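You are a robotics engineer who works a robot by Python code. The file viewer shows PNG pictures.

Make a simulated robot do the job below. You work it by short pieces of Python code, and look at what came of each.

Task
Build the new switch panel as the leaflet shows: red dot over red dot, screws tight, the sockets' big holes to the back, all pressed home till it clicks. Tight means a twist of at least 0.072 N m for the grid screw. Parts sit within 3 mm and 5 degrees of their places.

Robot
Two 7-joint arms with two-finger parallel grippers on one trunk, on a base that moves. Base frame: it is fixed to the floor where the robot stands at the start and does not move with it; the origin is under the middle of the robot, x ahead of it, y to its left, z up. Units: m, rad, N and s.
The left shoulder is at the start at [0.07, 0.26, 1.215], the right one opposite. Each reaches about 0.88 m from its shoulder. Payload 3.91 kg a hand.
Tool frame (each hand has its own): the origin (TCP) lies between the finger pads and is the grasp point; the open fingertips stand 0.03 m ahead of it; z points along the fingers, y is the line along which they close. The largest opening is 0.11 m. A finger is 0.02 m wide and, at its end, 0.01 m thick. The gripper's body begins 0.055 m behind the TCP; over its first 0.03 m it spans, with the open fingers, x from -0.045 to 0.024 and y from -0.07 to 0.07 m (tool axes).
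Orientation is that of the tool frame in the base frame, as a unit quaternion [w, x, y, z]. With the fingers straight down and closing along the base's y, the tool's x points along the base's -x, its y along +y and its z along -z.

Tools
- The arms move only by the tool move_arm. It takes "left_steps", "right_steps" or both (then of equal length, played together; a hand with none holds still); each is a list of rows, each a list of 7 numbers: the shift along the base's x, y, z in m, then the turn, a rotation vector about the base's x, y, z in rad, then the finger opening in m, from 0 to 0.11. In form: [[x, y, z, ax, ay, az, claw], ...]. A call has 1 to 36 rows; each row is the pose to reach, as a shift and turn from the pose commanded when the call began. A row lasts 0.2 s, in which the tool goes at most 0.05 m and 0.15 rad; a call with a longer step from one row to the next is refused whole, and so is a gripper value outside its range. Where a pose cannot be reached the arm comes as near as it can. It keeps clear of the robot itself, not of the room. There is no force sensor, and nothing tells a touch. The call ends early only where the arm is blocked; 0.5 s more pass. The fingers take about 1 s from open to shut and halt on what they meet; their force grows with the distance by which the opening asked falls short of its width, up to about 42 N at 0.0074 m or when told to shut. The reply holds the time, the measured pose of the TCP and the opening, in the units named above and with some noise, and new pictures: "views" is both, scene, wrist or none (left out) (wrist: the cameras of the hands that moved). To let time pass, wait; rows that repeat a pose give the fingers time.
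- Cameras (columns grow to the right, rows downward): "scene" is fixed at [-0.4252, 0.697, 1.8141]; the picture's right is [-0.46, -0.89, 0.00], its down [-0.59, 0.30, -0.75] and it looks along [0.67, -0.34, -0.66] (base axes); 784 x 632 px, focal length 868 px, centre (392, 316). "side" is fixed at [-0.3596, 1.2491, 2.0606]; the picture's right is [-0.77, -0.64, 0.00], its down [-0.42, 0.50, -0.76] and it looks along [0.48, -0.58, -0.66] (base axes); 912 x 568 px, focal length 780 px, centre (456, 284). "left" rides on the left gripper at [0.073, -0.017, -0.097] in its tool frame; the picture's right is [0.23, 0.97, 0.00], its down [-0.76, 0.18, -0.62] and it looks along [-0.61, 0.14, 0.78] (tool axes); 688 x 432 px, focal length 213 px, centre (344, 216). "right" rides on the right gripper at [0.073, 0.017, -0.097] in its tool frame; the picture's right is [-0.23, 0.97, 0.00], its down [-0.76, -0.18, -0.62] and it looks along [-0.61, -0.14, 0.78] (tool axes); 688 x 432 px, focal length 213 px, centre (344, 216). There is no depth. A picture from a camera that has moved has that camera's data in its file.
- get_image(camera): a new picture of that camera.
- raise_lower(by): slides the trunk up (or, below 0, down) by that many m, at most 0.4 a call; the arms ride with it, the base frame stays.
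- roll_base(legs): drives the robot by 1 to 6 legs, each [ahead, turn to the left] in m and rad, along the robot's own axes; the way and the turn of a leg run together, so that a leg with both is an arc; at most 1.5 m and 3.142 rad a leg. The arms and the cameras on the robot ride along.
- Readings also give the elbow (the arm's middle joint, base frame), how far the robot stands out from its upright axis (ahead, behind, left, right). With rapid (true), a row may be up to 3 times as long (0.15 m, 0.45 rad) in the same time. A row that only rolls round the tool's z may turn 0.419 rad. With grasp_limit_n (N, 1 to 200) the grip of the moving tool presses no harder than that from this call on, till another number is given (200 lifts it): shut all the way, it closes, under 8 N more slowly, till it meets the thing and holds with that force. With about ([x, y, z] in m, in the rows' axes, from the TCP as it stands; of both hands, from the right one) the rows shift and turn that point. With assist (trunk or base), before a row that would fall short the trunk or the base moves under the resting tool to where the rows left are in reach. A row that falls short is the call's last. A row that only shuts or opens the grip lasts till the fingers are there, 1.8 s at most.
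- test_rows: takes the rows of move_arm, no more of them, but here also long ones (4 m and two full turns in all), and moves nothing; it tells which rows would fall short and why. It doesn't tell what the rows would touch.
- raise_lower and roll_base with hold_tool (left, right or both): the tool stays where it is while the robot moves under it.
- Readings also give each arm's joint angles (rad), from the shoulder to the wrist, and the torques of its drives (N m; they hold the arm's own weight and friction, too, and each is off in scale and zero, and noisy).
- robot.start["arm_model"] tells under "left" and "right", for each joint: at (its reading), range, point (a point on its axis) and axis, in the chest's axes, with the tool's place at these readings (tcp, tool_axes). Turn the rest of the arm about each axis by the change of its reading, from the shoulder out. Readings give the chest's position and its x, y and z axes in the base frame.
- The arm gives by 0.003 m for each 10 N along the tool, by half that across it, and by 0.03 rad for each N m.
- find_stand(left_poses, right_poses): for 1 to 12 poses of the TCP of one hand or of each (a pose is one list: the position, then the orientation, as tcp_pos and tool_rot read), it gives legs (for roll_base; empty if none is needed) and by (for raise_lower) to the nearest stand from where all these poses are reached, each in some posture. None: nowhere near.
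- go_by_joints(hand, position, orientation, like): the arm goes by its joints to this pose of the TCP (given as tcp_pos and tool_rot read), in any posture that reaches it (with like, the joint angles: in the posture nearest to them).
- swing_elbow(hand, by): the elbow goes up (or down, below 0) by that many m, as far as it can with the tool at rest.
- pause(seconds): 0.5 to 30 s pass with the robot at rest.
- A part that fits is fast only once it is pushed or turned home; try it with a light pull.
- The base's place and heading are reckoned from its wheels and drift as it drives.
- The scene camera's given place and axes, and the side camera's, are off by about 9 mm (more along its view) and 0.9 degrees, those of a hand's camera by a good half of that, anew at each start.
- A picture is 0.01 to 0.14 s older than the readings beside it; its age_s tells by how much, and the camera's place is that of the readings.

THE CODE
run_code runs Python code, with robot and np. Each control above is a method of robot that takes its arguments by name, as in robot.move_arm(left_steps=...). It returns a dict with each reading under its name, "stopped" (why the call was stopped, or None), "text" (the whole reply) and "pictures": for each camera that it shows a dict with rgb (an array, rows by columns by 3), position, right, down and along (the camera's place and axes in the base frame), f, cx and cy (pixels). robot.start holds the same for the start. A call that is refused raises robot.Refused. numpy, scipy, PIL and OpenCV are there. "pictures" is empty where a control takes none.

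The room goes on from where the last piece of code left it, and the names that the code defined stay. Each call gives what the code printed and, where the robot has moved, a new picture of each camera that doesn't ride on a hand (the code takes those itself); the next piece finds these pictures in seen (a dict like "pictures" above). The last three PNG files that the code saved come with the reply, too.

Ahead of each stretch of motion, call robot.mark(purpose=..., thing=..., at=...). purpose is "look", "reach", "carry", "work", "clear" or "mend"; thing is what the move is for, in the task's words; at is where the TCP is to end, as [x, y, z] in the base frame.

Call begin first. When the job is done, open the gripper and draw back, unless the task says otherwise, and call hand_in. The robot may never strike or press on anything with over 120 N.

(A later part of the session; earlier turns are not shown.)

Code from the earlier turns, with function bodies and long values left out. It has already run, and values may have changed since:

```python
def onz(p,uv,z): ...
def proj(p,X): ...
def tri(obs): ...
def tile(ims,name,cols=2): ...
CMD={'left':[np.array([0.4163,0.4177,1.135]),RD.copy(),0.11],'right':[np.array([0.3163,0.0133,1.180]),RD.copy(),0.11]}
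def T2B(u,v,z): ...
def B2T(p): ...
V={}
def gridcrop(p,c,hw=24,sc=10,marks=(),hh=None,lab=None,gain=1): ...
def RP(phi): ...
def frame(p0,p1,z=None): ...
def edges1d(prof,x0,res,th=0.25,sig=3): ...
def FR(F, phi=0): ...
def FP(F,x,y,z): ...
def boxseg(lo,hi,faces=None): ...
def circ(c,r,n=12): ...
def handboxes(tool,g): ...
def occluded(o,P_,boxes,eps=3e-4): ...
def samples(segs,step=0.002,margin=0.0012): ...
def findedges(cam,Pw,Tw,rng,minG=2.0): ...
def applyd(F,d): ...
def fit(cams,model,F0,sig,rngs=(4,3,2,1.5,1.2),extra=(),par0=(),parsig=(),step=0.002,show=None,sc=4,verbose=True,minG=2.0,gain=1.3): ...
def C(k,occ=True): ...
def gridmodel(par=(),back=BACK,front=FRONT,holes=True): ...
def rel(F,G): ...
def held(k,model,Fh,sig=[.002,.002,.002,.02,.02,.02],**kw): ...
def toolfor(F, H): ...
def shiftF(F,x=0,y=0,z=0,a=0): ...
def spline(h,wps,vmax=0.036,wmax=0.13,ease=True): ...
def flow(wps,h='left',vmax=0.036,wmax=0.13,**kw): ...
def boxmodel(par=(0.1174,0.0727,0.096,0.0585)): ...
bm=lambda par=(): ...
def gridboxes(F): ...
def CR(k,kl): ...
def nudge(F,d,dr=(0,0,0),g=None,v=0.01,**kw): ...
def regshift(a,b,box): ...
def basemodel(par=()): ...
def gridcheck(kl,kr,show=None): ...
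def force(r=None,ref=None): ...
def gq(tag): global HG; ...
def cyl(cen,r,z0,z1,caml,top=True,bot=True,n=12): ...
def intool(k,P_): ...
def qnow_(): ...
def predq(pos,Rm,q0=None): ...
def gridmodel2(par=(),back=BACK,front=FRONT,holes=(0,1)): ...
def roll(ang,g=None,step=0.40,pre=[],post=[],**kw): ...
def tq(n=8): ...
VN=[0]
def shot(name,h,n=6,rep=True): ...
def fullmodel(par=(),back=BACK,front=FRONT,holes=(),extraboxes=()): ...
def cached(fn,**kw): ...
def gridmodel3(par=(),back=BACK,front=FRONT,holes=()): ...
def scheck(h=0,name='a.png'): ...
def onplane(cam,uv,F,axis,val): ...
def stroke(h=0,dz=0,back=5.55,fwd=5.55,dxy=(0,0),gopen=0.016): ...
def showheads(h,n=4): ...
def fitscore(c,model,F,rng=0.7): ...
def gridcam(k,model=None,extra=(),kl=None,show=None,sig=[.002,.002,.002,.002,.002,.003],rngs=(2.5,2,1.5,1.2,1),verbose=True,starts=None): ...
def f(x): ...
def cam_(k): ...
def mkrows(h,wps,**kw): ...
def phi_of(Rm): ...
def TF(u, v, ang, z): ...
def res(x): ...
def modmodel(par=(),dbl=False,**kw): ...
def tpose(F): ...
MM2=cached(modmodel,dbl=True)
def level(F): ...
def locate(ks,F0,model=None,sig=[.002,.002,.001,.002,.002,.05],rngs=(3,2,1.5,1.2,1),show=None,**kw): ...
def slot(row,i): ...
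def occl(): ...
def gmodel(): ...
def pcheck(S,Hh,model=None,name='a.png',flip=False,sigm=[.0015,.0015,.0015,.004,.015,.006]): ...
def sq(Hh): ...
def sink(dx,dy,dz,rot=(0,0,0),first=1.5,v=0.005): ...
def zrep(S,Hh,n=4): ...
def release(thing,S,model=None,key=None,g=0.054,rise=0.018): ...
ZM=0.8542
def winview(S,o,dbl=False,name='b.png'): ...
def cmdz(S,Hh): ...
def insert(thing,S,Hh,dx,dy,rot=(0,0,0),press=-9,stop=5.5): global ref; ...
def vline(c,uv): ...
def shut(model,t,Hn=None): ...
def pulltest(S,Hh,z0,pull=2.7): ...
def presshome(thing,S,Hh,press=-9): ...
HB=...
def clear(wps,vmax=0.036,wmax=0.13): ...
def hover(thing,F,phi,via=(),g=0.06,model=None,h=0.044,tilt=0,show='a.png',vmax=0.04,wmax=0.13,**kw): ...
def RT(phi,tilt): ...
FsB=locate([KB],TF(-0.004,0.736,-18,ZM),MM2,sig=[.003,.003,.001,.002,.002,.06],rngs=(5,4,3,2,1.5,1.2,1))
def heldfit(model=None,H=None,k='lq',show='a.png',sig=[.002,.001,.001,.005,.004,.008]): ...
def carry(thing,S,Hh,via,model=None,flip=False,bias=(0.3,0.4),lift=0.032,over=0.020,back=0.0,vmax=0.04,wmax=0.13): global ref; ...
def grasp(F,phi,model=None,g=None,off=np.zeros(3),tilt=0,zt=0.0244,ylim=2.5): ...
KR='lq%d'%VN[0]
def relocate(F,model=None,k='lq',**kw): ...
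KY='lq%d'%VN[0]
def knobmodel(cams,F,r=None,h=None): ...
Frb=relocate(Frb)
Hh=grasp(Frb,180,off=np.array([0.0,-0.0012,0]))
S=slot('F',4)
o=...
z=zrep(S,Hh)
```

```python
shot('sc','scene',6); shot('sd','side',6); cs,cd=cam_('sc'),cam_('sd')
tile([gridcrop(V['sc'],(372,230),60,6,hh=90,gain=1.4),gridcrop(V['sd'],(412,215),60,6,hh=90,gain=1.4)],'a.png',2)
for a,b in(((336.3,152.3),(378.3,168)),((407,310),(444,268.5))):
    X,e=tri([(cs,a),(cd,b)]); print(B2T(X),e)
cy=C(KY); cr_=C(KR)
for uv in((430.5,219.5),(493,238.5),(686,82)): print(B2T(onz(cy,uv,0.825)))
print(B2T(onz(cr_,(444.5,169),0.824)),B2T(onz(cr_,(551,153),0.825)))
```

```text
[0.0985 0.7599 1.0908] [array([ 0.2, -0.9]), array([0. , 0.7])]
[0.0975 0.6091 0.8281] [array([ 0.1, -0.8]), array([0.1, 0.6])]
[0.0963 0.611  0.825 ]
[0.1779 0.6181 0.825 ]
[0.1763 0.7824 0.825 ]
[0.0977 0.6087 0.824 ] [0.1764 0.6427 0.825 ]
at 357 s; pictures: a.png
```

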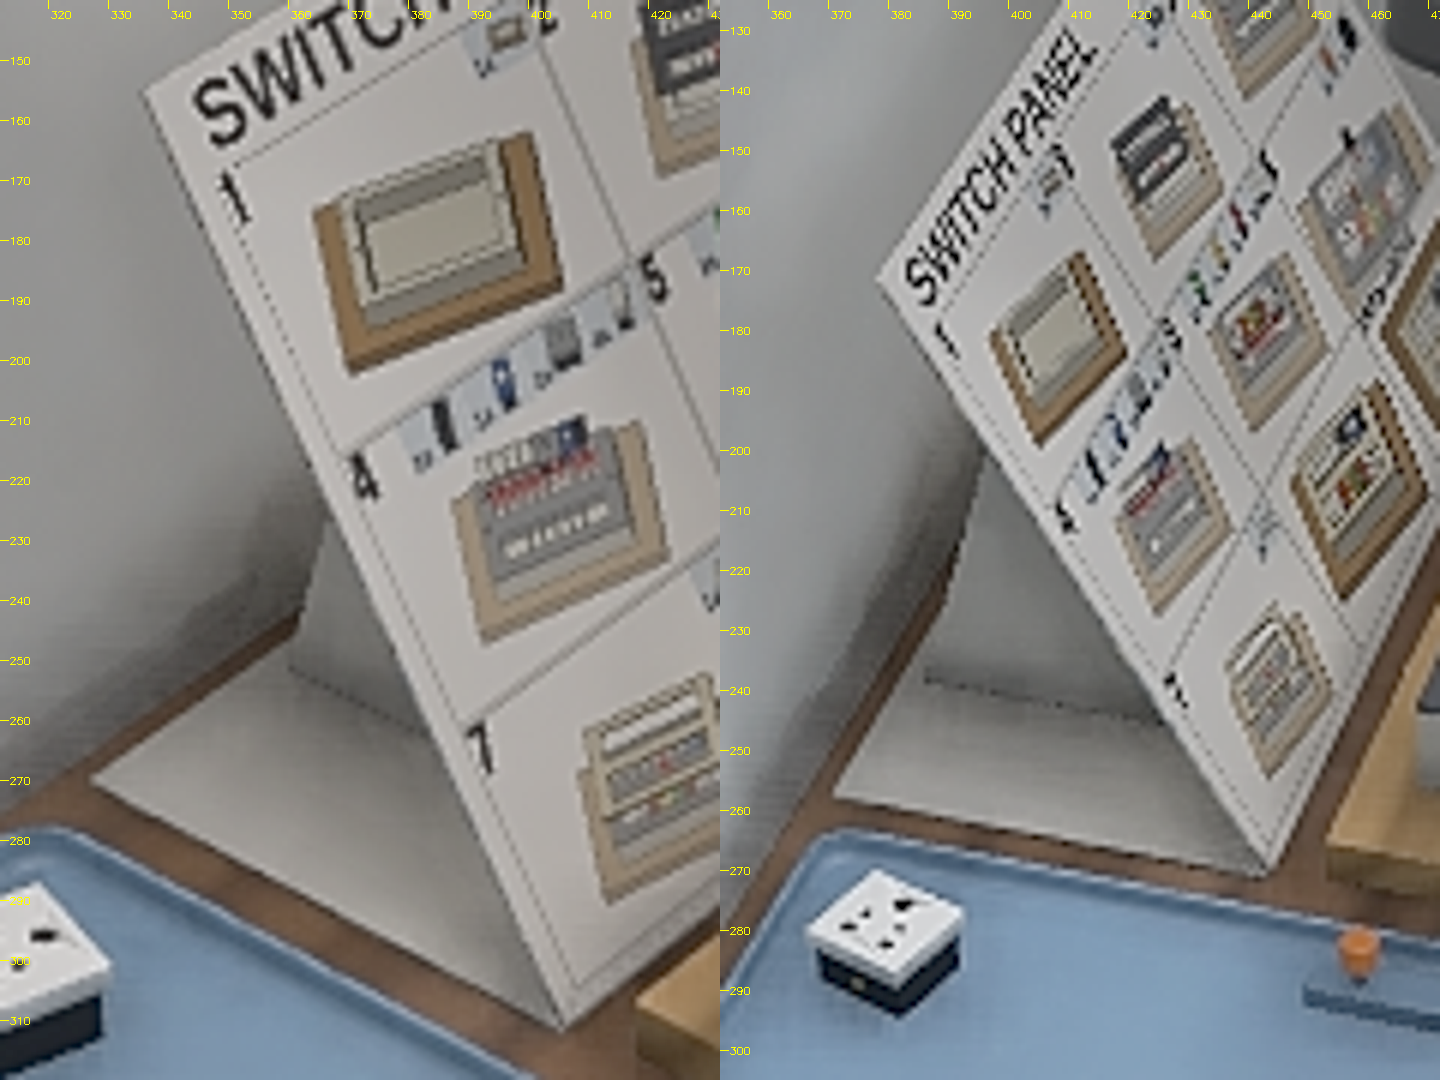

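```python
def clear(wps,vmax=0.036,wmax=0.13):
    D=spline('left',wps,vmax,wmax); w=1;lf=1
    for p_,R_,g_ in D:
        Q=np.array([B2T(p_+R_@h) for h in HB]); w=min(w,0.824-Q[:,1].max())
        vl=0.605+(Q[:,2]-0.823)*0.57; d=np.hypot(np.maximum(0.095-Q[:,0],0),np.hypot(np.maximum((vl-Q[:,1])*0.87,0),np.maximum(Q[:,2]-1.093,0))); lf=min(lf,d.min())
    print('rows',len(D),'wall mm',round(w*1e3,1),'leaflet mm',round(lf*1e3,1)); return w,lf
release('red switch',S,key=('F',4),rise=0.02)
FsB=hover('socket',(FsB[0]*[1,1,0]+[0,0,ZM],FsB[1]),0,via=[(T2B(0.20,0.462,0.953),RP(186),0.056),(T2B(0.01,0.555,0.947),RP(220),0.057),(T2B(-0.022,0.675,0.932),RP(245),0.058)],g=0.058,model=MM2,vmax=0.04,wmax=0.14)
FsB=relocate(FsB,MM2)
```

```text
rows 14 wall mm 22.7 leaflet mm 19.1
left t 361.5 stop None pos [0.6721 0.2977 0.8967] err mm [-0.8 -0.3 -1.5] rot err mrad [-0.1  2.  -2.6] grip 0.0577 q [1.306, 0.824, -1.847, 0.923, -1.084, 0.129, 2.183]
lq tool-cmd mm [ 0.05  0.05 -0.64] mrad [-1.8  2.  -2.3] meas-cam [-1.72 -0.73 -1.72]
fit d [0.24 0.2  0.4  0.44 0.54 3.63] sd [0.12 0.07 0.29 1.92 1.77 3.38]  n [(293, 293)] mad [0.14]
pose ([-0.0049, 0.7356, 0.8546], -18.78)
elbow [-0.1376  0.5688  1.267 ]
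fit d [-0.1  -0.05  0.12  0.4   0.42  0.82] sd [0.09 0.07 0.22 1.92 1.77 3.34]  n [(293, 293)] mad [0.14]
pose ([-0.0049, 0.7357, 0.8543], -18.74)
at 362 s; pictures: scene, side, a.png, b.png
```

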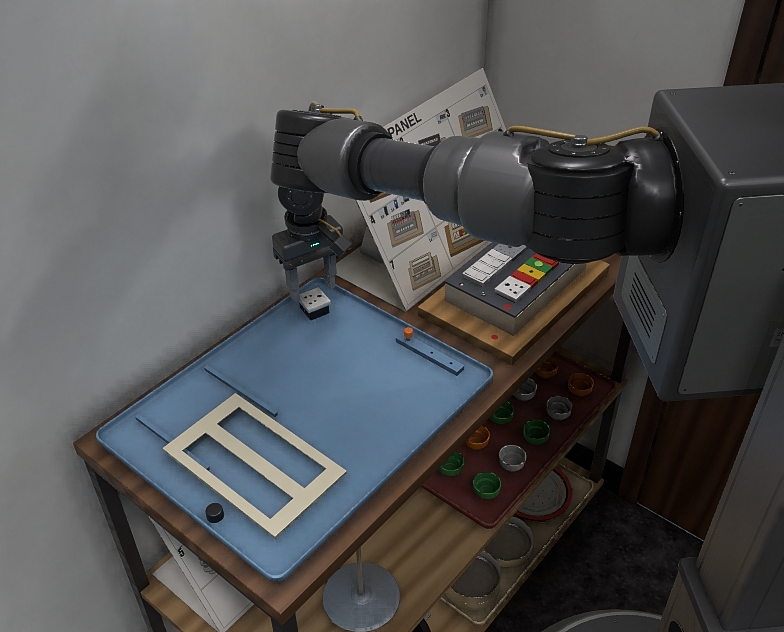

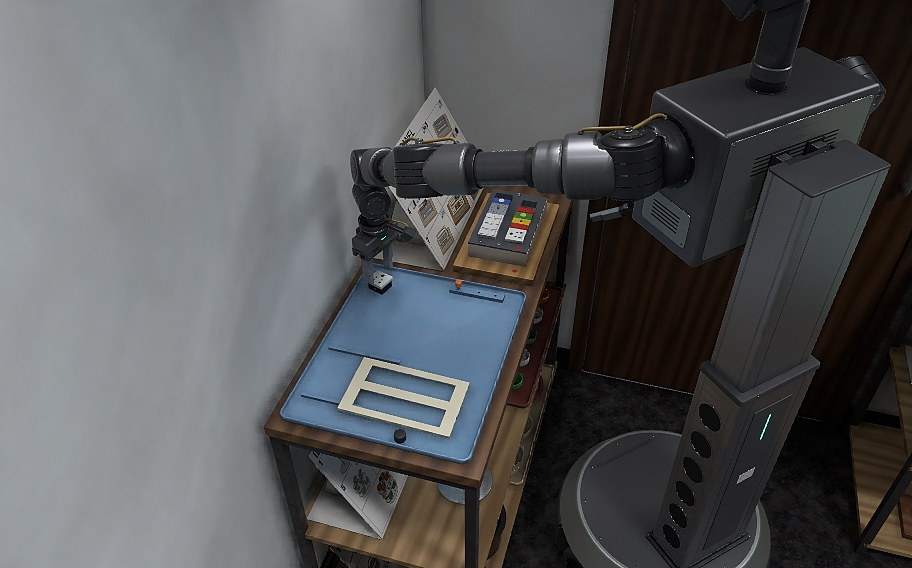

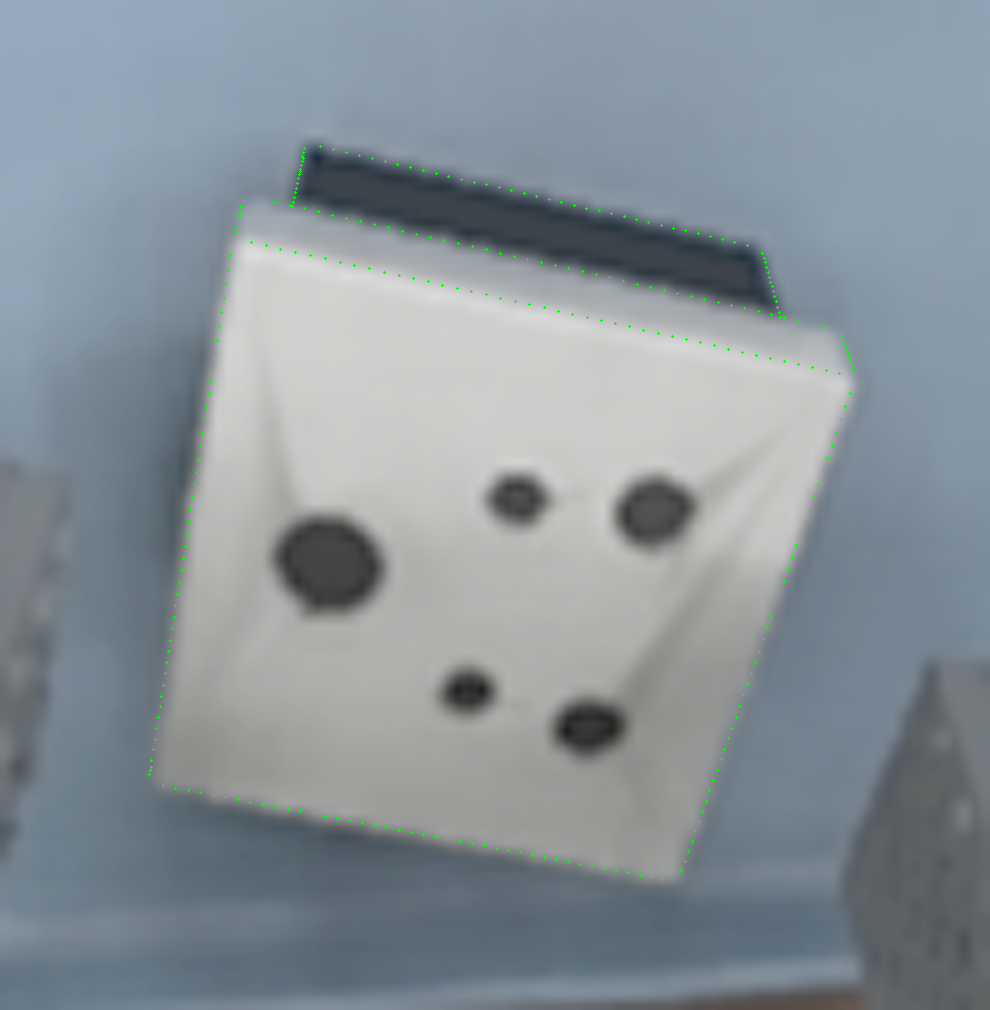

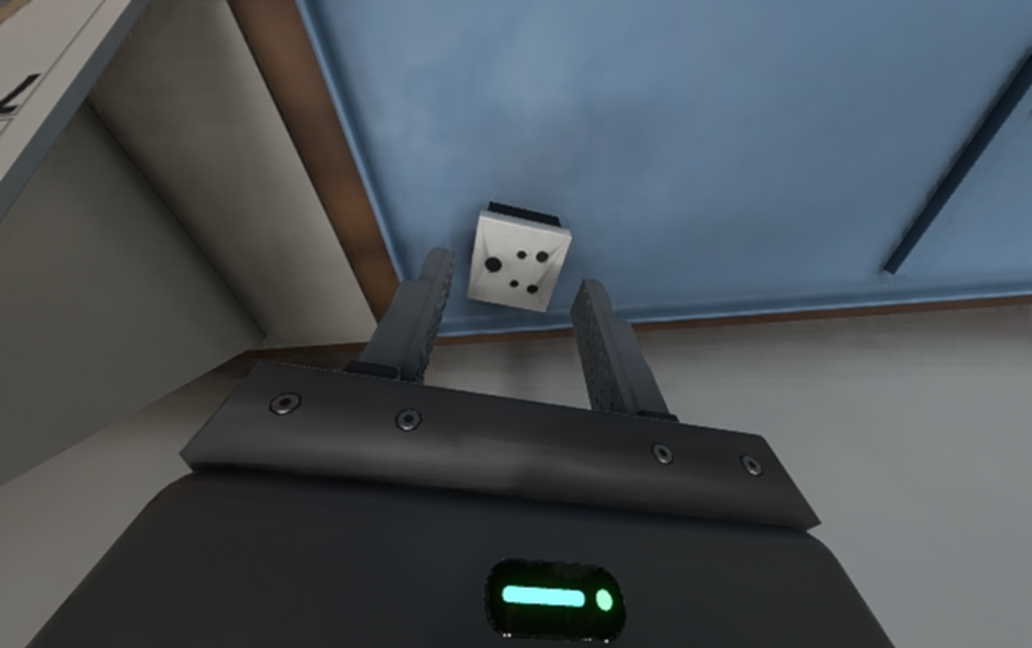

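```python
Hh=grasp(FsB,0,MM2)
S=slot('F',5)
o=carry('socket',S,Hh,[(T2B(-0.028,0.64,0.94),RP(226)),(T2B(0.02,0.53,0.958),RP(165)),(T2B(0.13,0.472,0.971),RP(95)),(T2B(0.26,0.452,0.972),RP(30))],model=MM2,flip=False,bias=(0.3,0.3),lift=0.026,back=0.006,wmax=0.146)
winview(S,o,dbl=True)
```

```text
left t 362.5 stop None pos [0.6733 0.2988 0.8785] err mm [ 0.5  0.9 -0.1] rot err mrad [-0.2  4.   0.9] grip 0.0577 q [1.265, 0.798, -1.845, 0.867, -1.052, 0.143, 2.173]
fit d [-0.91 -0.13 -0.43  0.49  0.65  0.31] sd [0.12 0.07 0.25 1.91 1.73 3.03]  n [(295, 295)] mad [0.16]
pose ([-0.0047, 0.7367, 0.8539], -18.72)
in tool [-0.41 -0.39 25.  ]
left t 363.8 stop None pos [0.6731 0.299  0.8782] err mm [ 0.3  1.1 -0.4] rot err mrad [-0.2  4.   0.9] grip 0.0428 q [1.264, 0.796, -1.845, 0.864, -1.054, 0.145, 2.171]
fit d [ 0.75  0.2   0.8   1.85  3.41 -0.51] sd [0.12 0.1  0.25 4.12 2.62 3.46]  n [(238, 238)] mad [0.14]
held at [ 0.33 -0.2  24.2 ] rot [ 1.8 -3.4  0.5]
rows 34 wall mm 26.8 leaflet mm 19.0
left t 371.0 stop None pos [ 0.5428 -0.1188  0.9447] err mm [-0.4  0.4 -0.9] rot err mrad [-1.  -1.8 -0.4] grip 0.0428 q [1.555, 0.077, -2.169, 1.227, -0.991, 0.173, -1.155]
elbow [0.1182 0.4727 1.3295]
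lq grid seen at [ 1.69  0.51 -0.97 -0.5   0.74 -1.89] score 180
rq grid seen at [-0.61 -0.08 -0.49  0.53  1.65 -2.37] score 383
fit d [ 0.23  0.41  0.4  -0.4  -1.65  2.26] sd [0.05 0.08 0.08 3.23 2.62 2.46]  n [(224, 235), (278, 278)] mad [0.12, 0.12]
via hand [-1.94  0.71 23.06] | both: top [-1.72  1.12 23.46] bottom [-1.68  1.17] rot [ 1.7 -1.4  4.8] | cmd [ 0.32  0.31 23.2 ] F [0. 0. 0.]
at 371 s; pictures: scene, side, a.png, b.png
```

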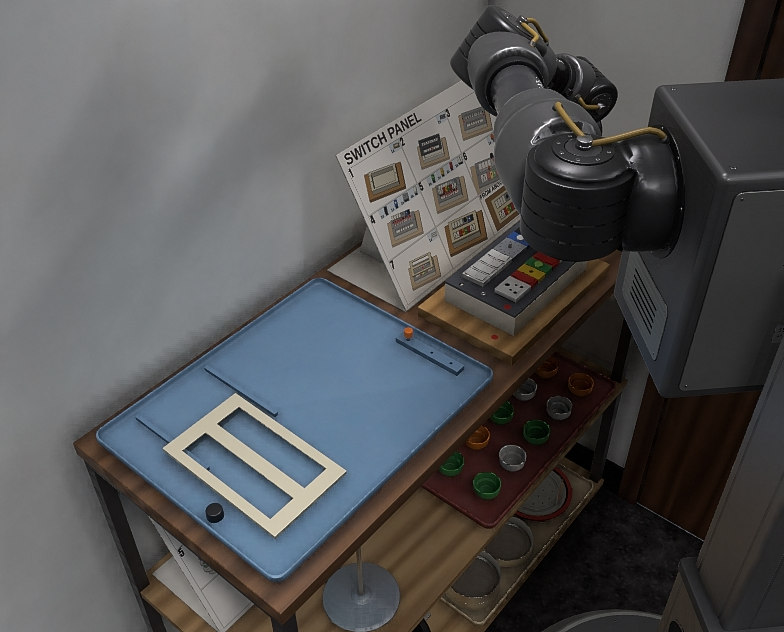

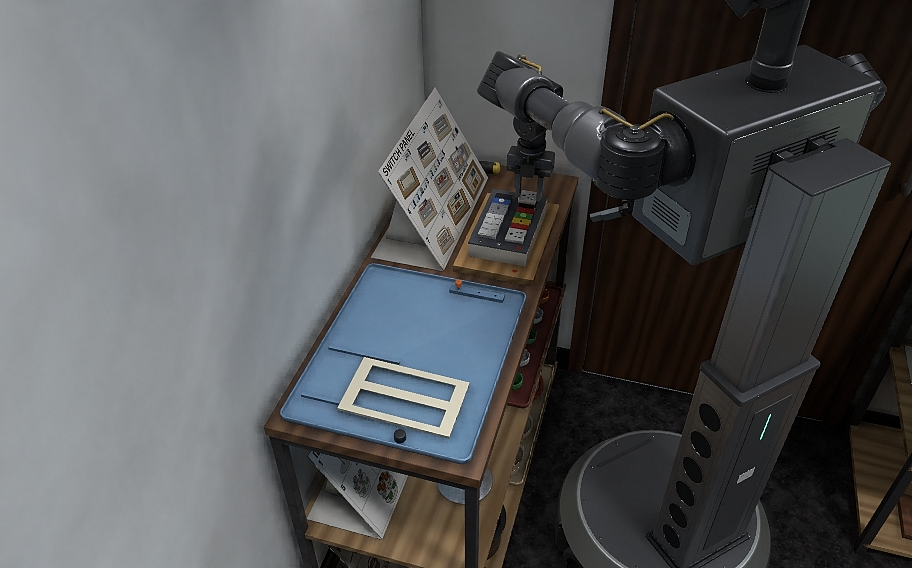

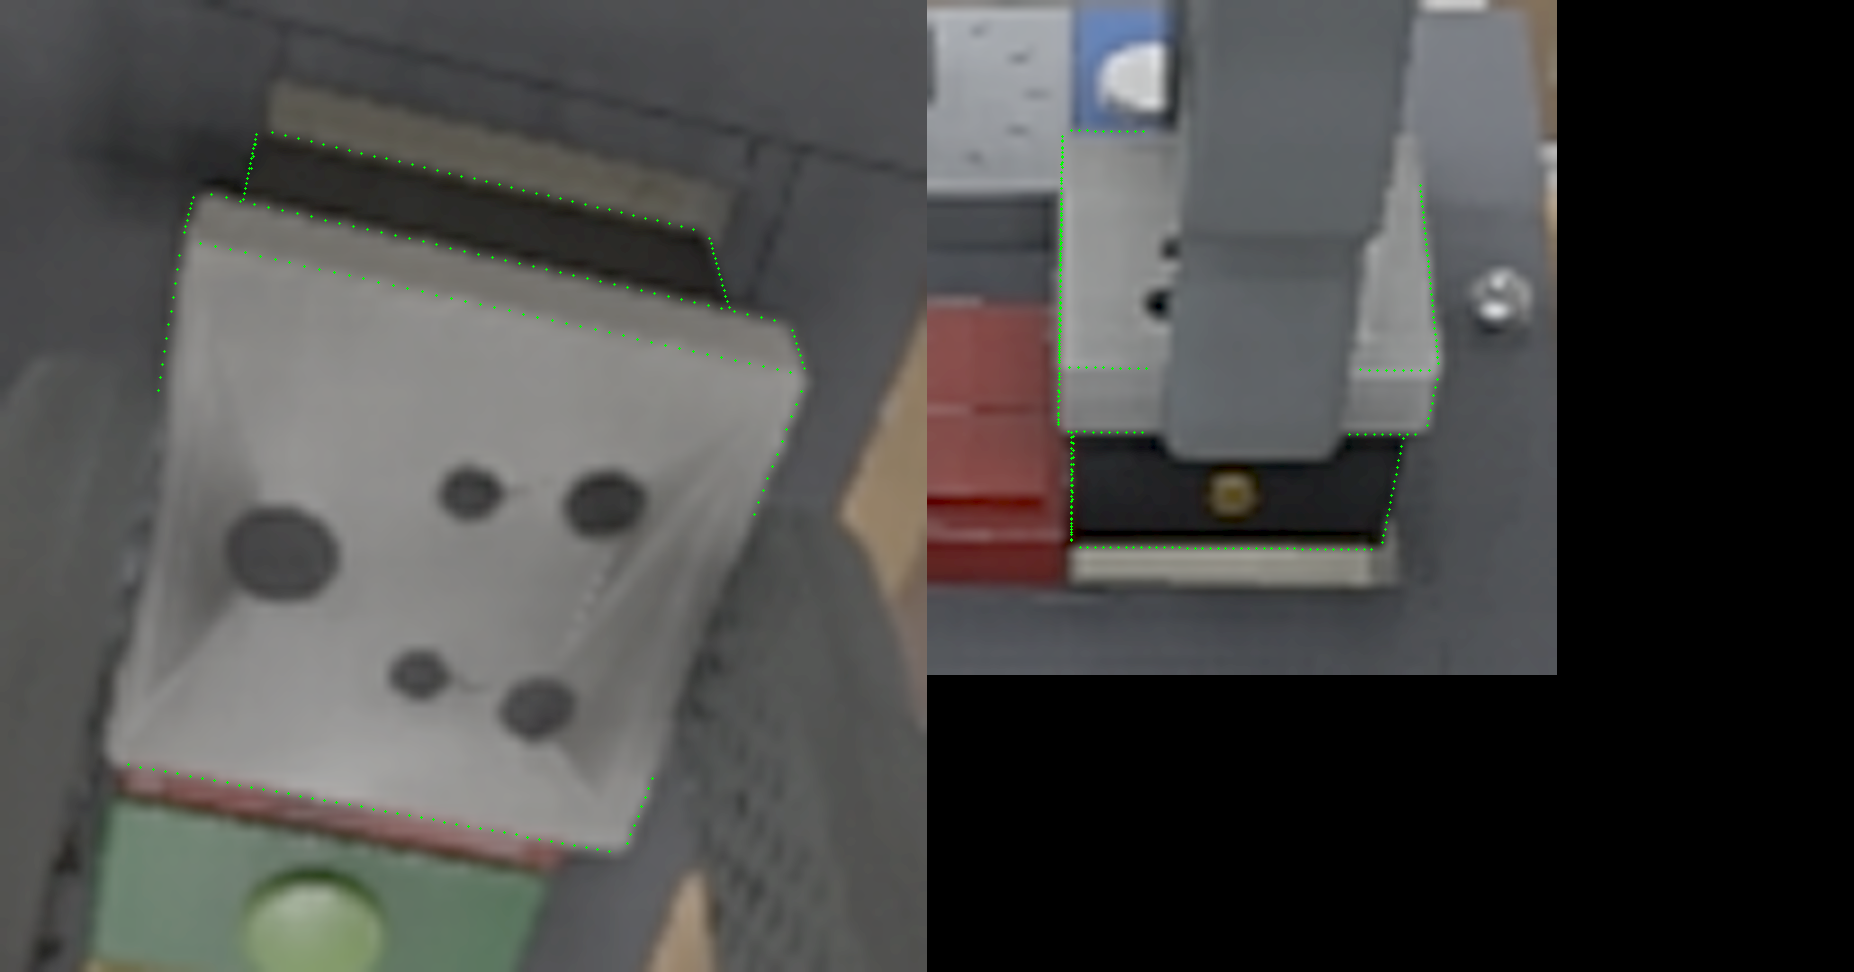

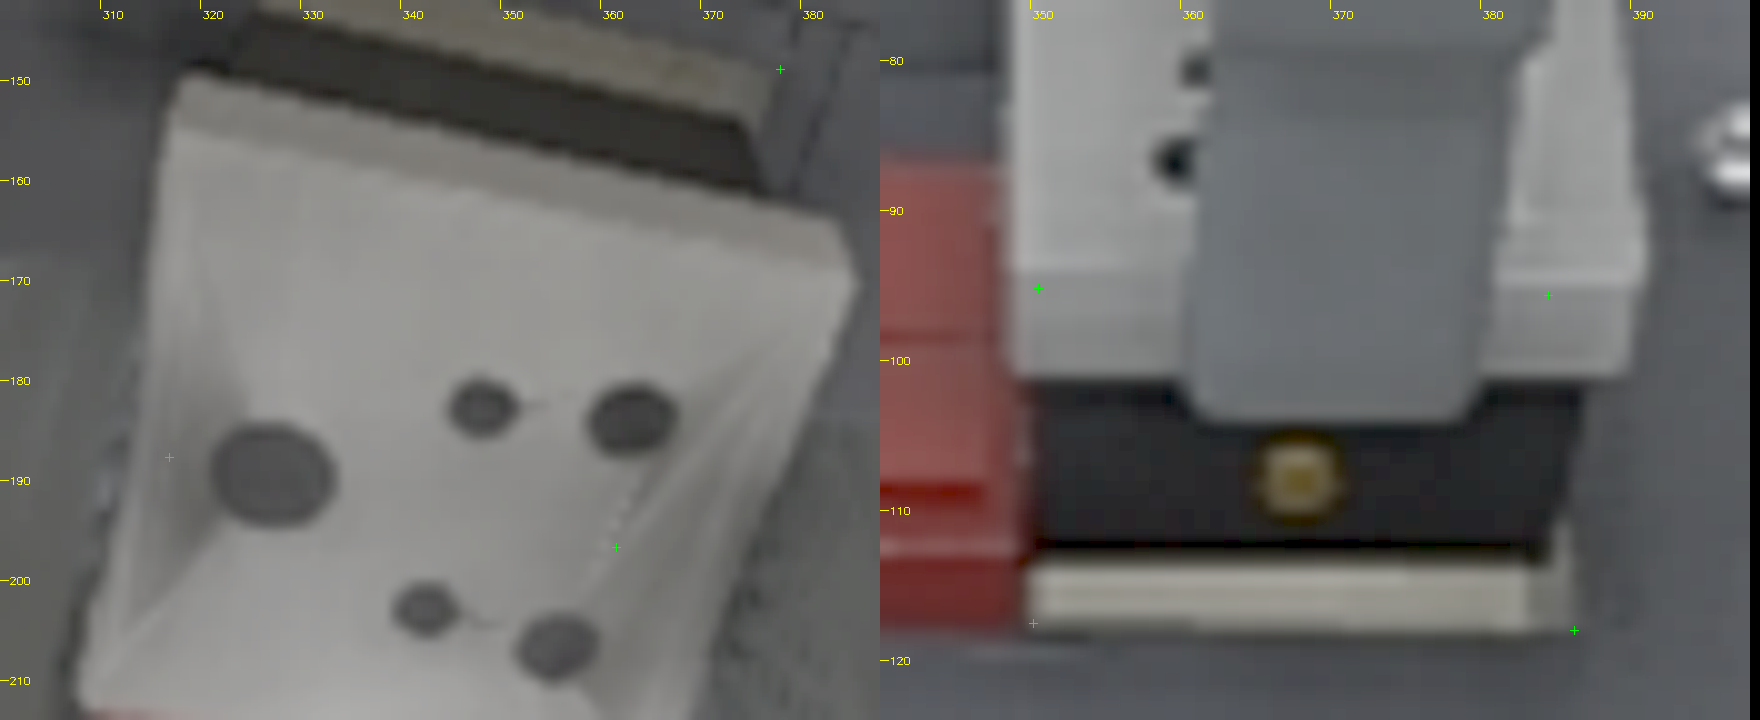

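```python
sink(1.5,-0.9,2.5,first=0.6)
o=pcheck(S,Hh,MM2,flip=False,sigm=[.0015,.0015,.0015,.004,.006,.006]); winview(S,o,dbl=True)
```

```text
left t 371.7 stop None pos [ 0.5418 -0.1202  0.9443] err mm [-1.1  0.7  1.2] rot err mrad [ 0.1 -0.2  2.3] grip 0.0428 q [1.552, 0.07, -2.169, 1.218, -0.991, 0.173, -1.154]
lq grid seen at [ 1.39  0.12 -0.15 -0.57  0.42 -2.99] score 188
rq grid seen at [-0.69 -0.02 -0.52  0.5   1.4  -2.58] score 381
fit d [ 0.05  0.19  0.03 -0.04 -1.43  2.23] sd [0.05 0.07 0.09 3.04 2.63 2.46]  n [(232, 235), (261, 274)] mad [0.11, 0.14]
via hand [-0.28 -0.82 22.18] | both: top [-0.23 -0.64 22.21] bottom [-0.14 -0.56] rot [ 2.9 -3.3  5.9] | cmd [ 1.82 -0.59 20.7 ] F [0.3 0.1 0.4]
at 372 s; pictures: scene, side, a.png, b.png
```

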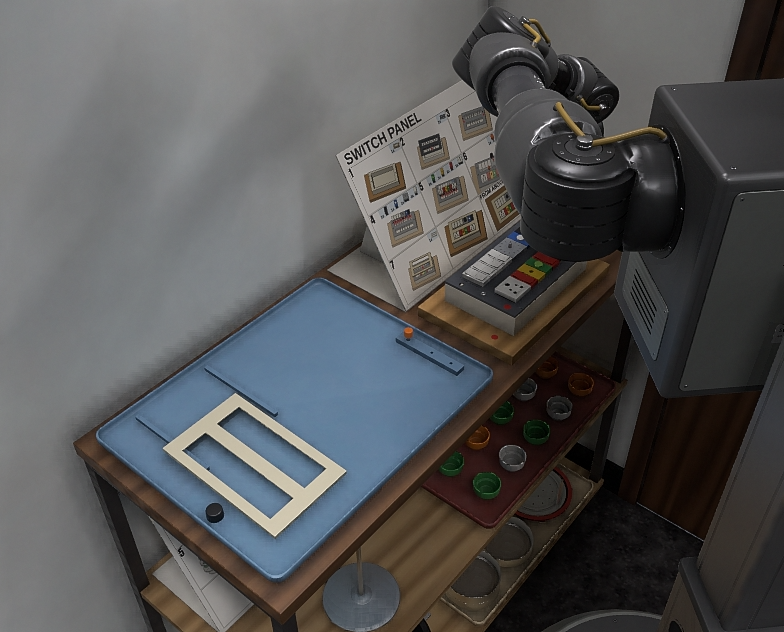

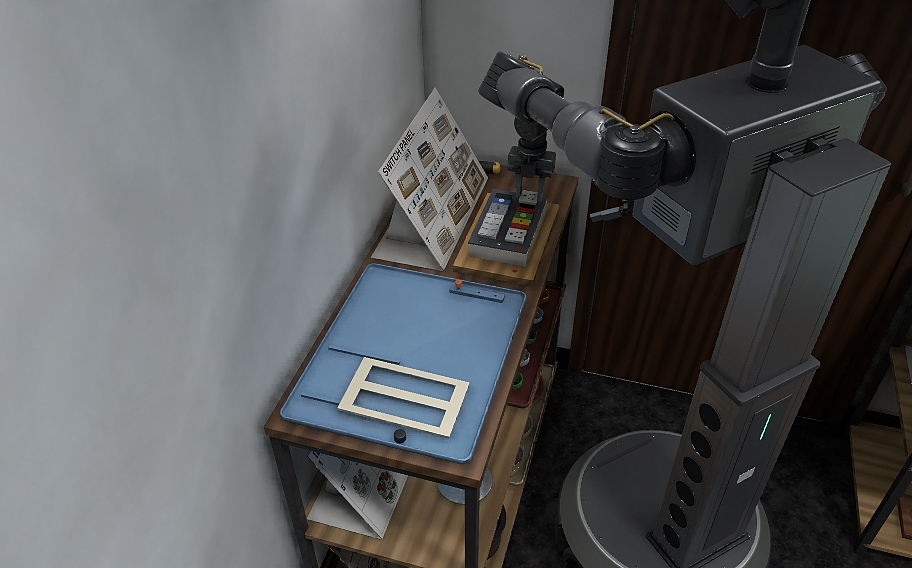

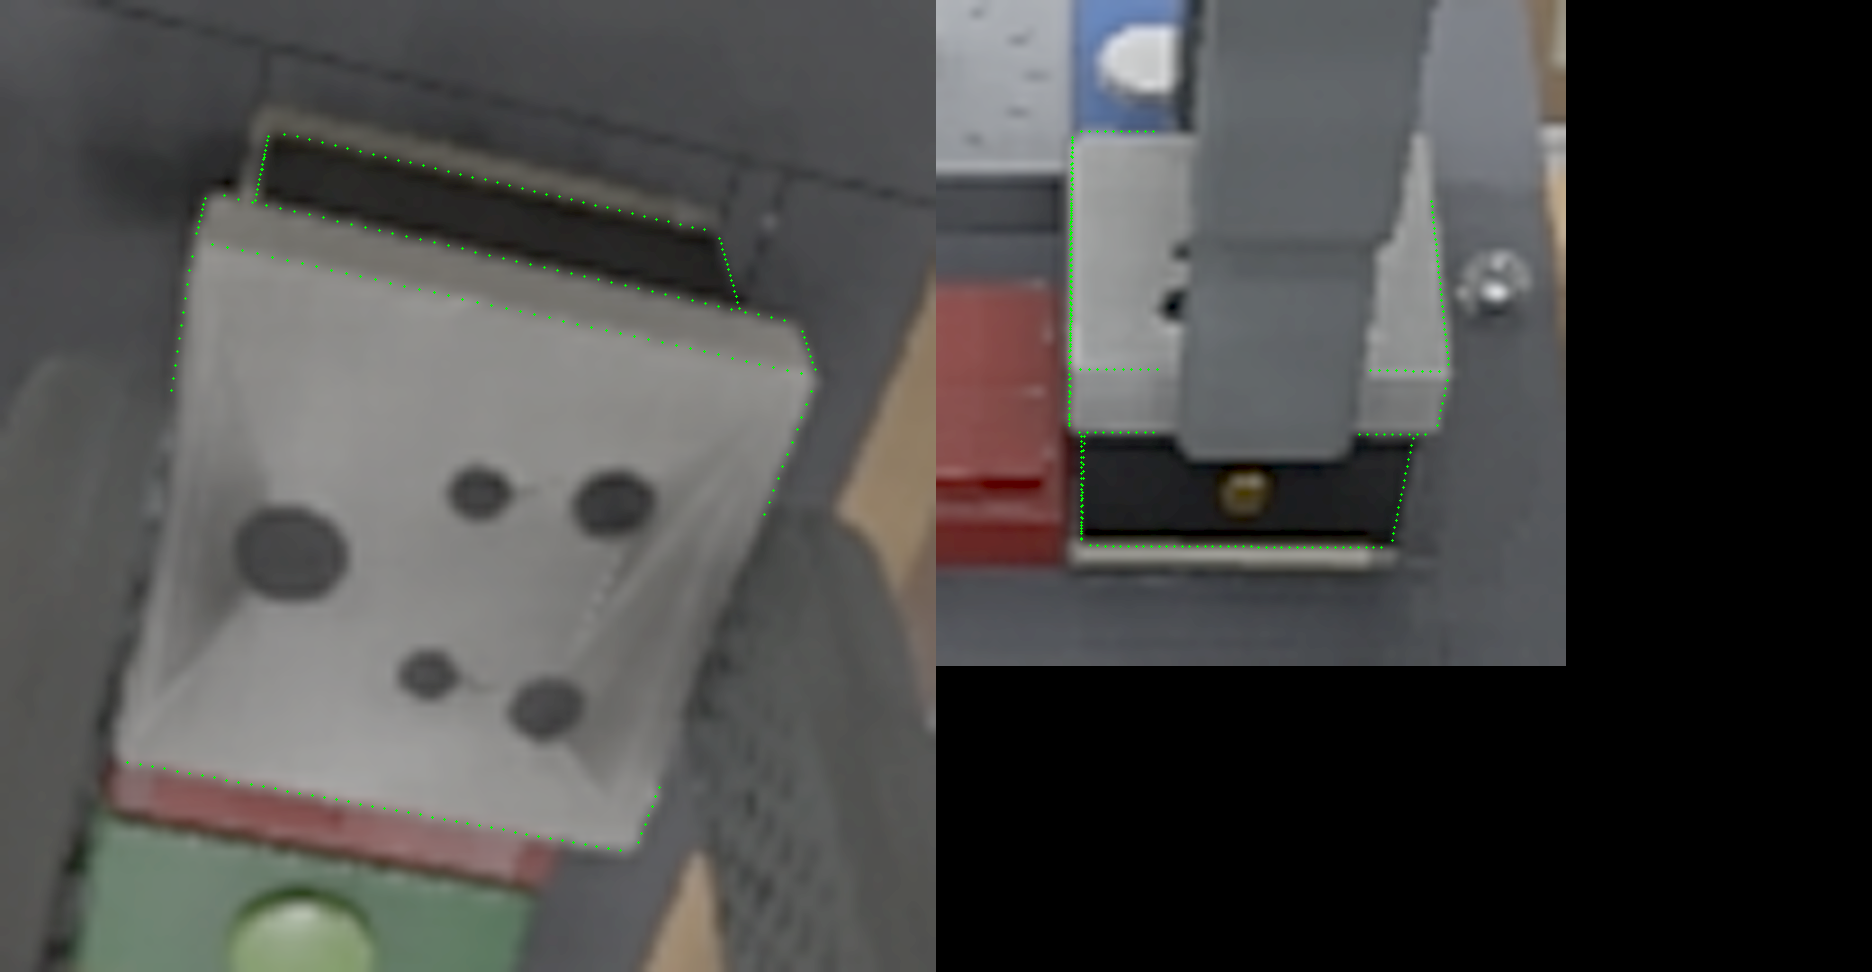

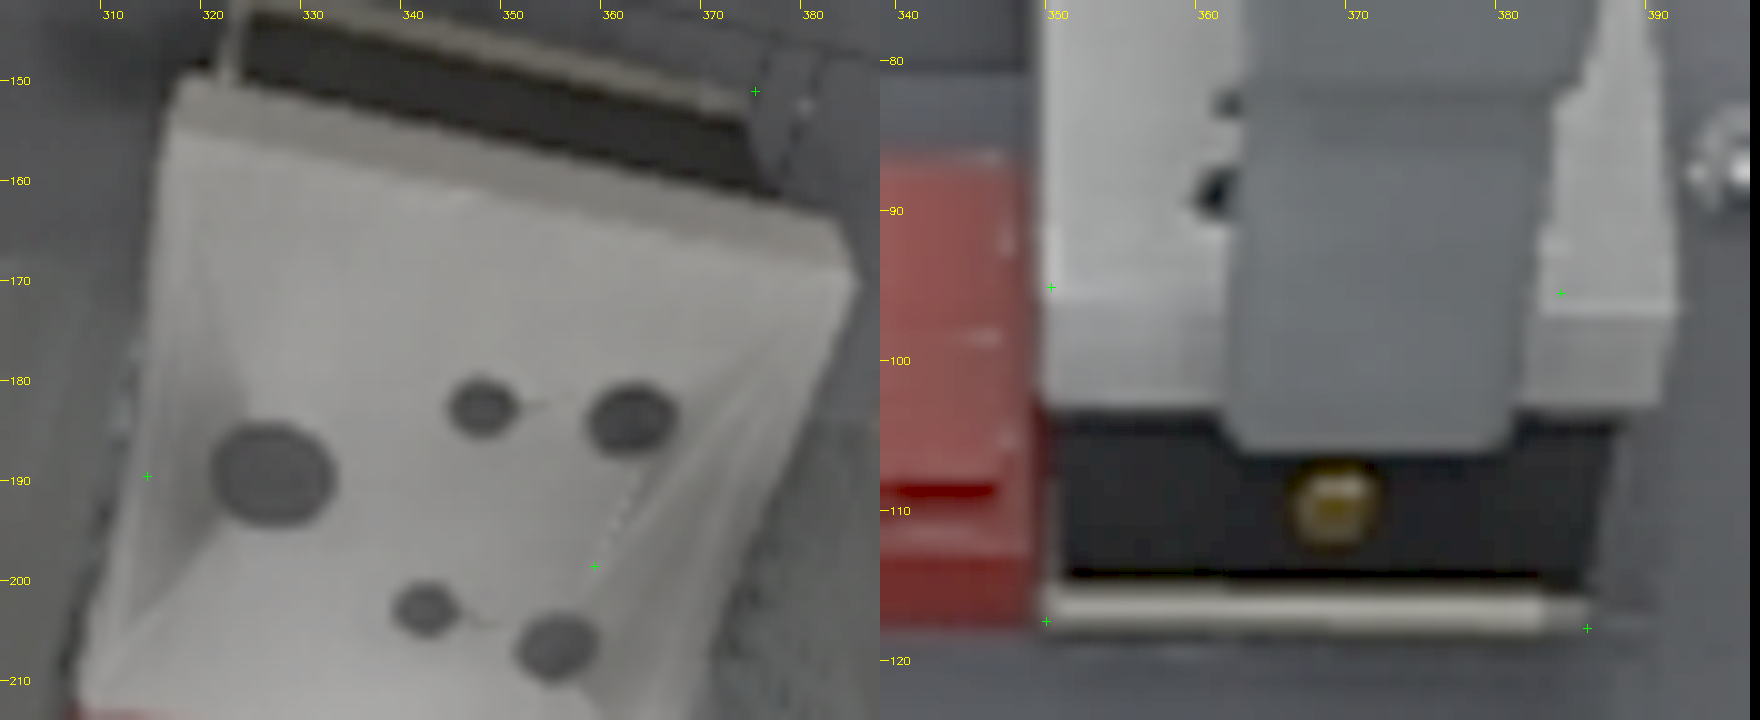

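```python
insert('socket',S,Hh,0.0,0.3,rot=(0,0,-3),press=-11)
```

```text
left t 372.8 stop None pos [ 0.5433 -0.1196  0.9301] err mm [0.1 1.2 2.2] rot err mrad [ 0.6 -3.   2.6] grip 0.0428 q [1.522, 0.058, -2.182, 1.18, -0.974, 0.169, -1.171]
  top read [1.46 0.39 7.03] cmd [ 1.82 -0.29  5.5 ] F [-0.2  0.2  0.6] w 0.0428
  top read [1.27 0.84 1.33] cmd [  1.82  -0.29 -11.  ] F [-0.6  2.9 23.2] w 0.0428
  top read [1.28 0.85 1.33] cmd [ 1.82 -0.29  3.63] F [-1.4  0.  -5.6] w 0.0428
at 375 s; pictures: scene, side, a.png
```

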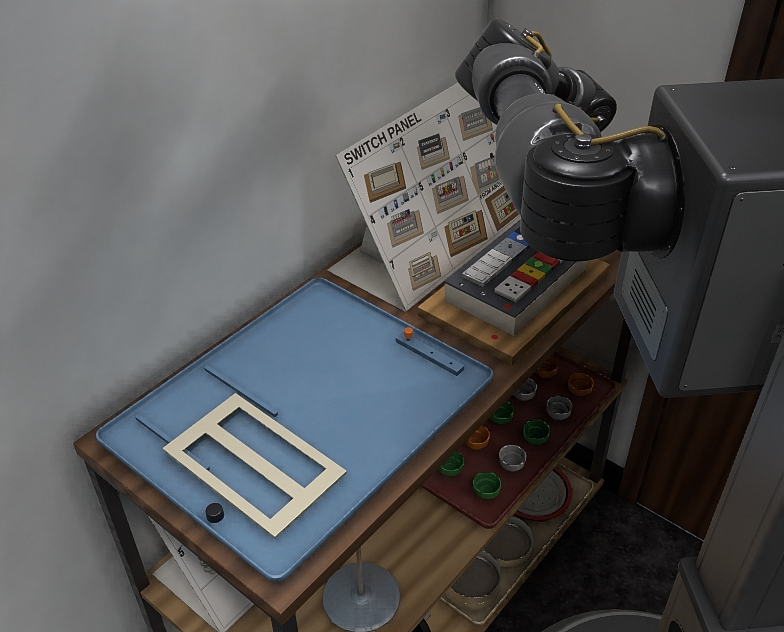

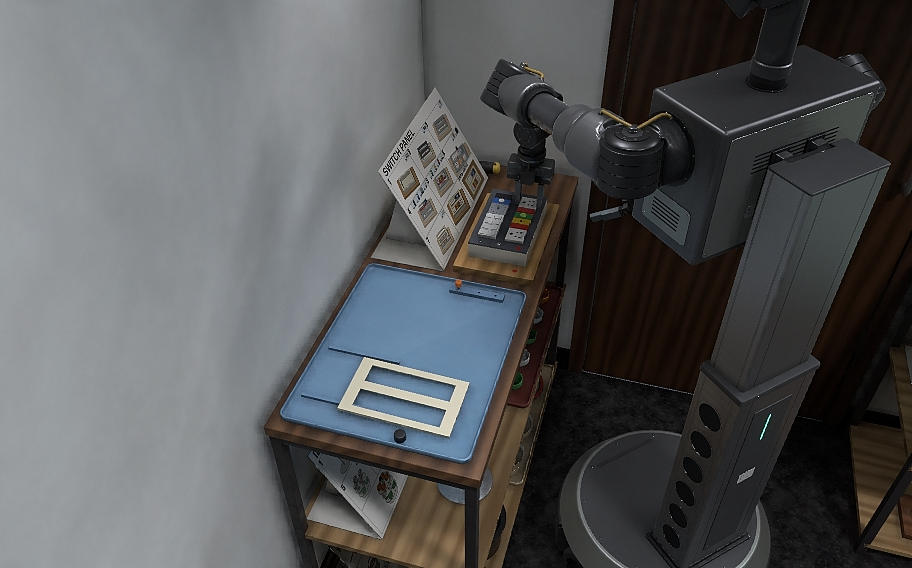

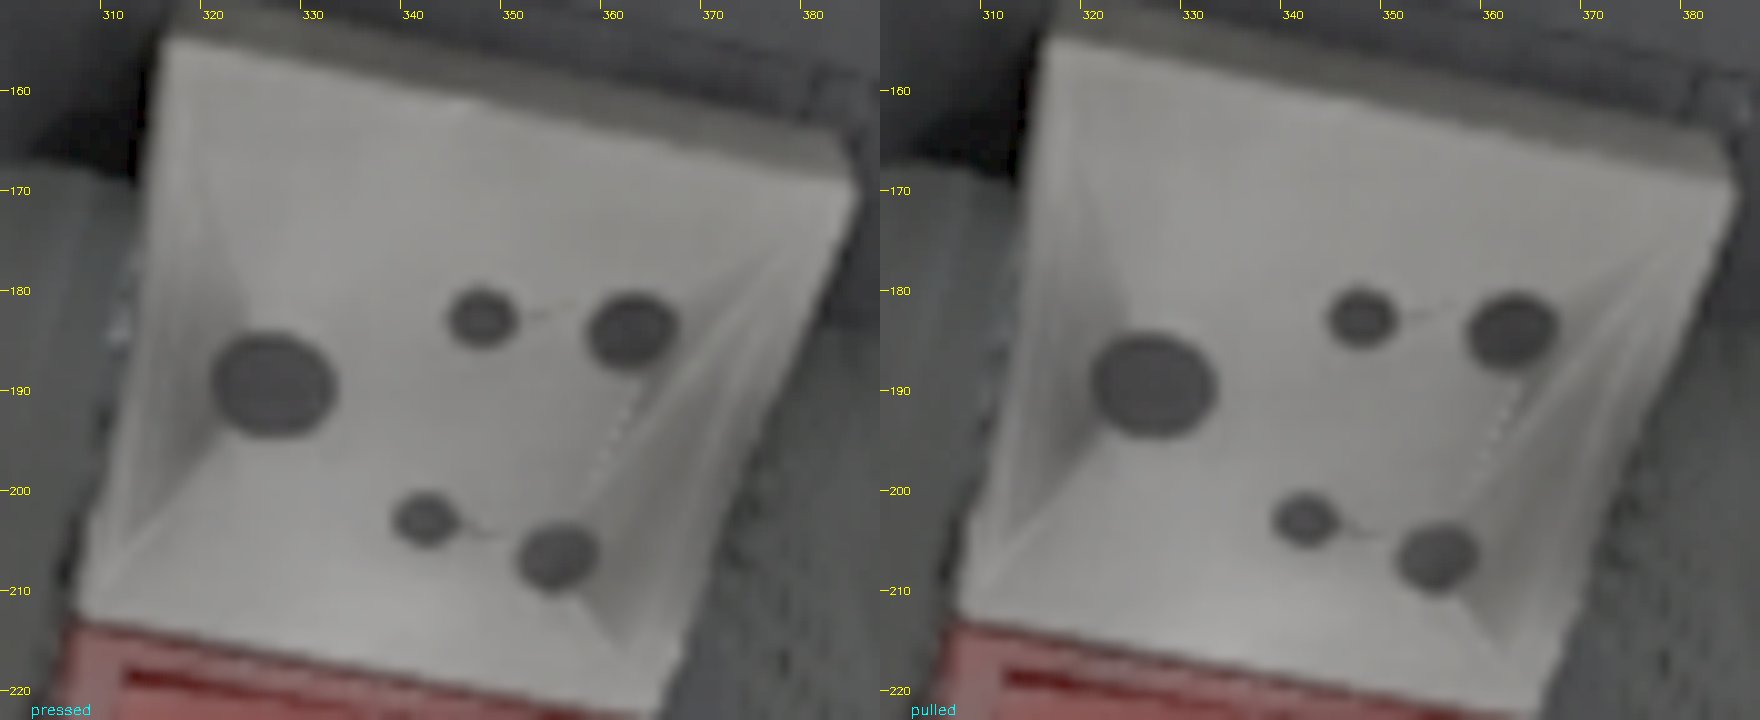

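```python
shot('rq','right',8)
tile([gridcrop(V['rq'],(320,88),95,7,hh=50,gain=1.4)],'a.png',1)
fp=T2B(0.030,0.55,0.85); ims=[]
for k in ['lq21',KR,KY,'l16','l21','rq']:
    uv=proj(C(k),fp); print(k,uv); ims.append(gridcrop(V[k],uv,22,10,gain=1.5,lab=k))
tile(ims,'b.png',3)
```

```text
lq21 [260.7017 136.1383]
lq88 [354.6783 223.6675]
lq95 [348.5374 255.3321]
l16 [407.463  199.3676]
l21 [288.2631  29.3113]
rq [178.4828  83.2549]
at 375 s; pictures: a.png, b.png
```

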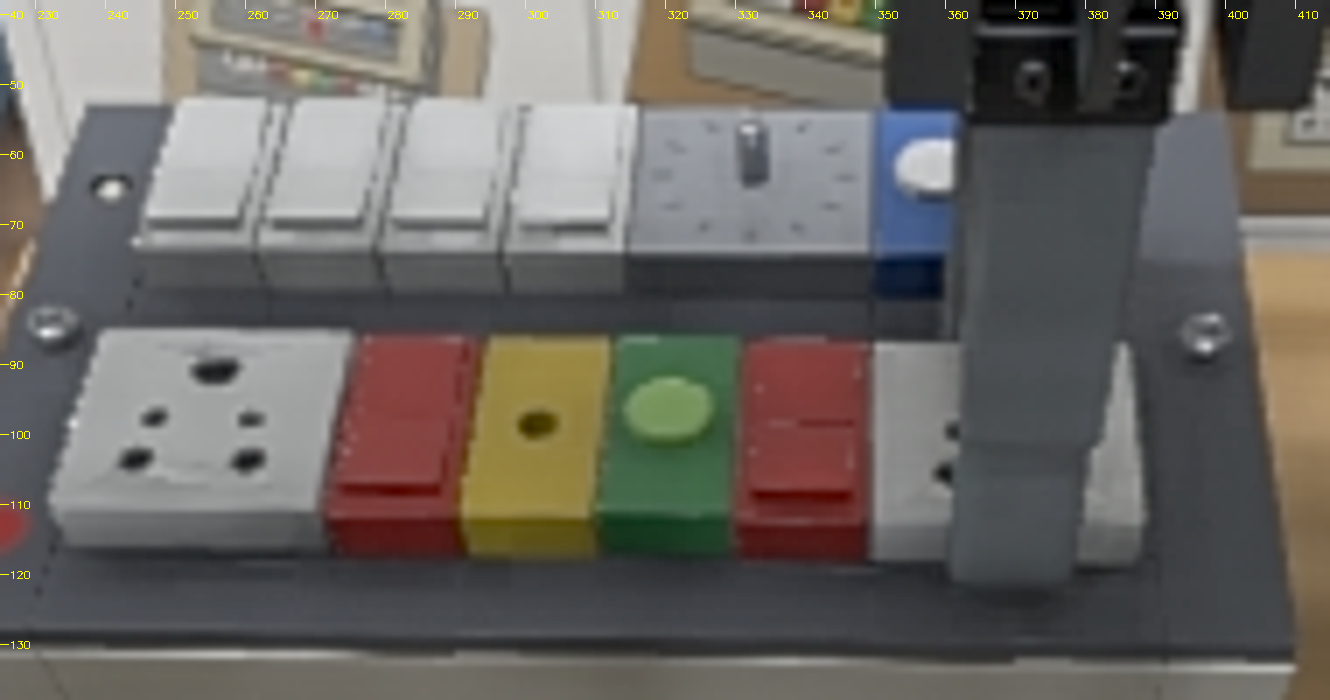

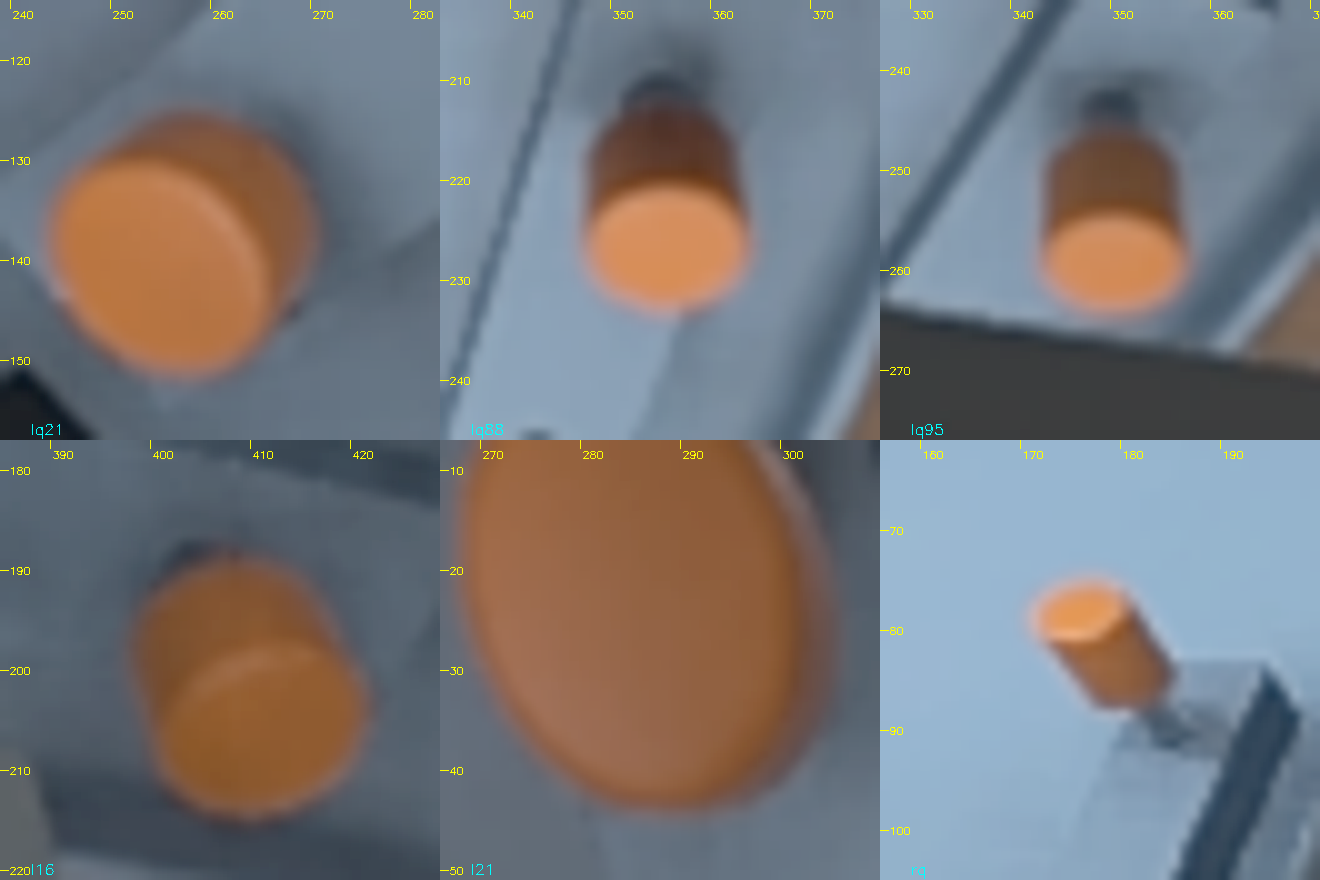

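```python
print(CMD['left']); print(B2T(CMD['left'][0]))
```

```text
[array([ 0.5432, -0.1208,  0.926 ]), array([[ 0.3858, -0.9226,  0.002 ],
       [-0.9226, -0.3858, -0.0039],
       [ 0.0044, -0.0004, -1.    ]]), np.float64(0.0)]
[0.3274 0.45   0.926 ]
at 375 s; pictures: none, as the robot has not moved
```

```python
obs=[('lq21',(255.0,140.7)),('lq88',(355.6,226.7)),('lq95',(350.3,259.3)),('l16',(411,206))]
X,res=tri([(C(k),np.array(uv)) for k,uv in obs]); print(B2T(X),res)
FU=X
ims=[]
for k,p in V.items():
    if not isinstance(p,dict) or p.get('cam')!='left': continue
    try: c=C(k)
    except Exception as e: continue
    d=np.linalg.norm(c['position']-X); z=(X-c['position'])@c['along']; uv=proj(c,X)
    if z>0 and 10<uv[0]<678 and 10<uv[1]<422 and z<0.17: print(k,round(d,3),round(z,3),np.round(uv,1),np.round(B2T(c['position']),3))
```

```text
[0.0306 0.5519 0.8565] [array([ 0.1, -0.5]), array([0.5, 0.3]), array([-0.4, -0. ]), array([ 0.8, -0.3])]
l16 0.159 0.152 [411.8 205.7] [-0.045  0.485  0.98 ]
l17 0.154 0.146 [414.  216.2] [-0.047  0.485  0.971]
l18 0.153 0.146 [414.  216.3] [-0.047  0.485  0.97 ]
l21 0.126 0.091 [284.4  22.2] [0.053 0.537 0.98 ]
lq10 0.119 0.085 [280.2  20.4] [0.053 0.537 0.972]
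lq11 0.158 0.117 [296.6  27.4] [0.053 0.537 1.013]
lq21 0.165 0.144 [255.1 140.2] [0.039 0.474 1.001]
lq22 0.143 0.125 [244.1 150.8] [0.043 0.477 0.978]
lq23 0.143 0.125 [243.2 150.6] [0.042 0.477 0.978]
at 375 s; pictures: none, as the robot has not moved
```

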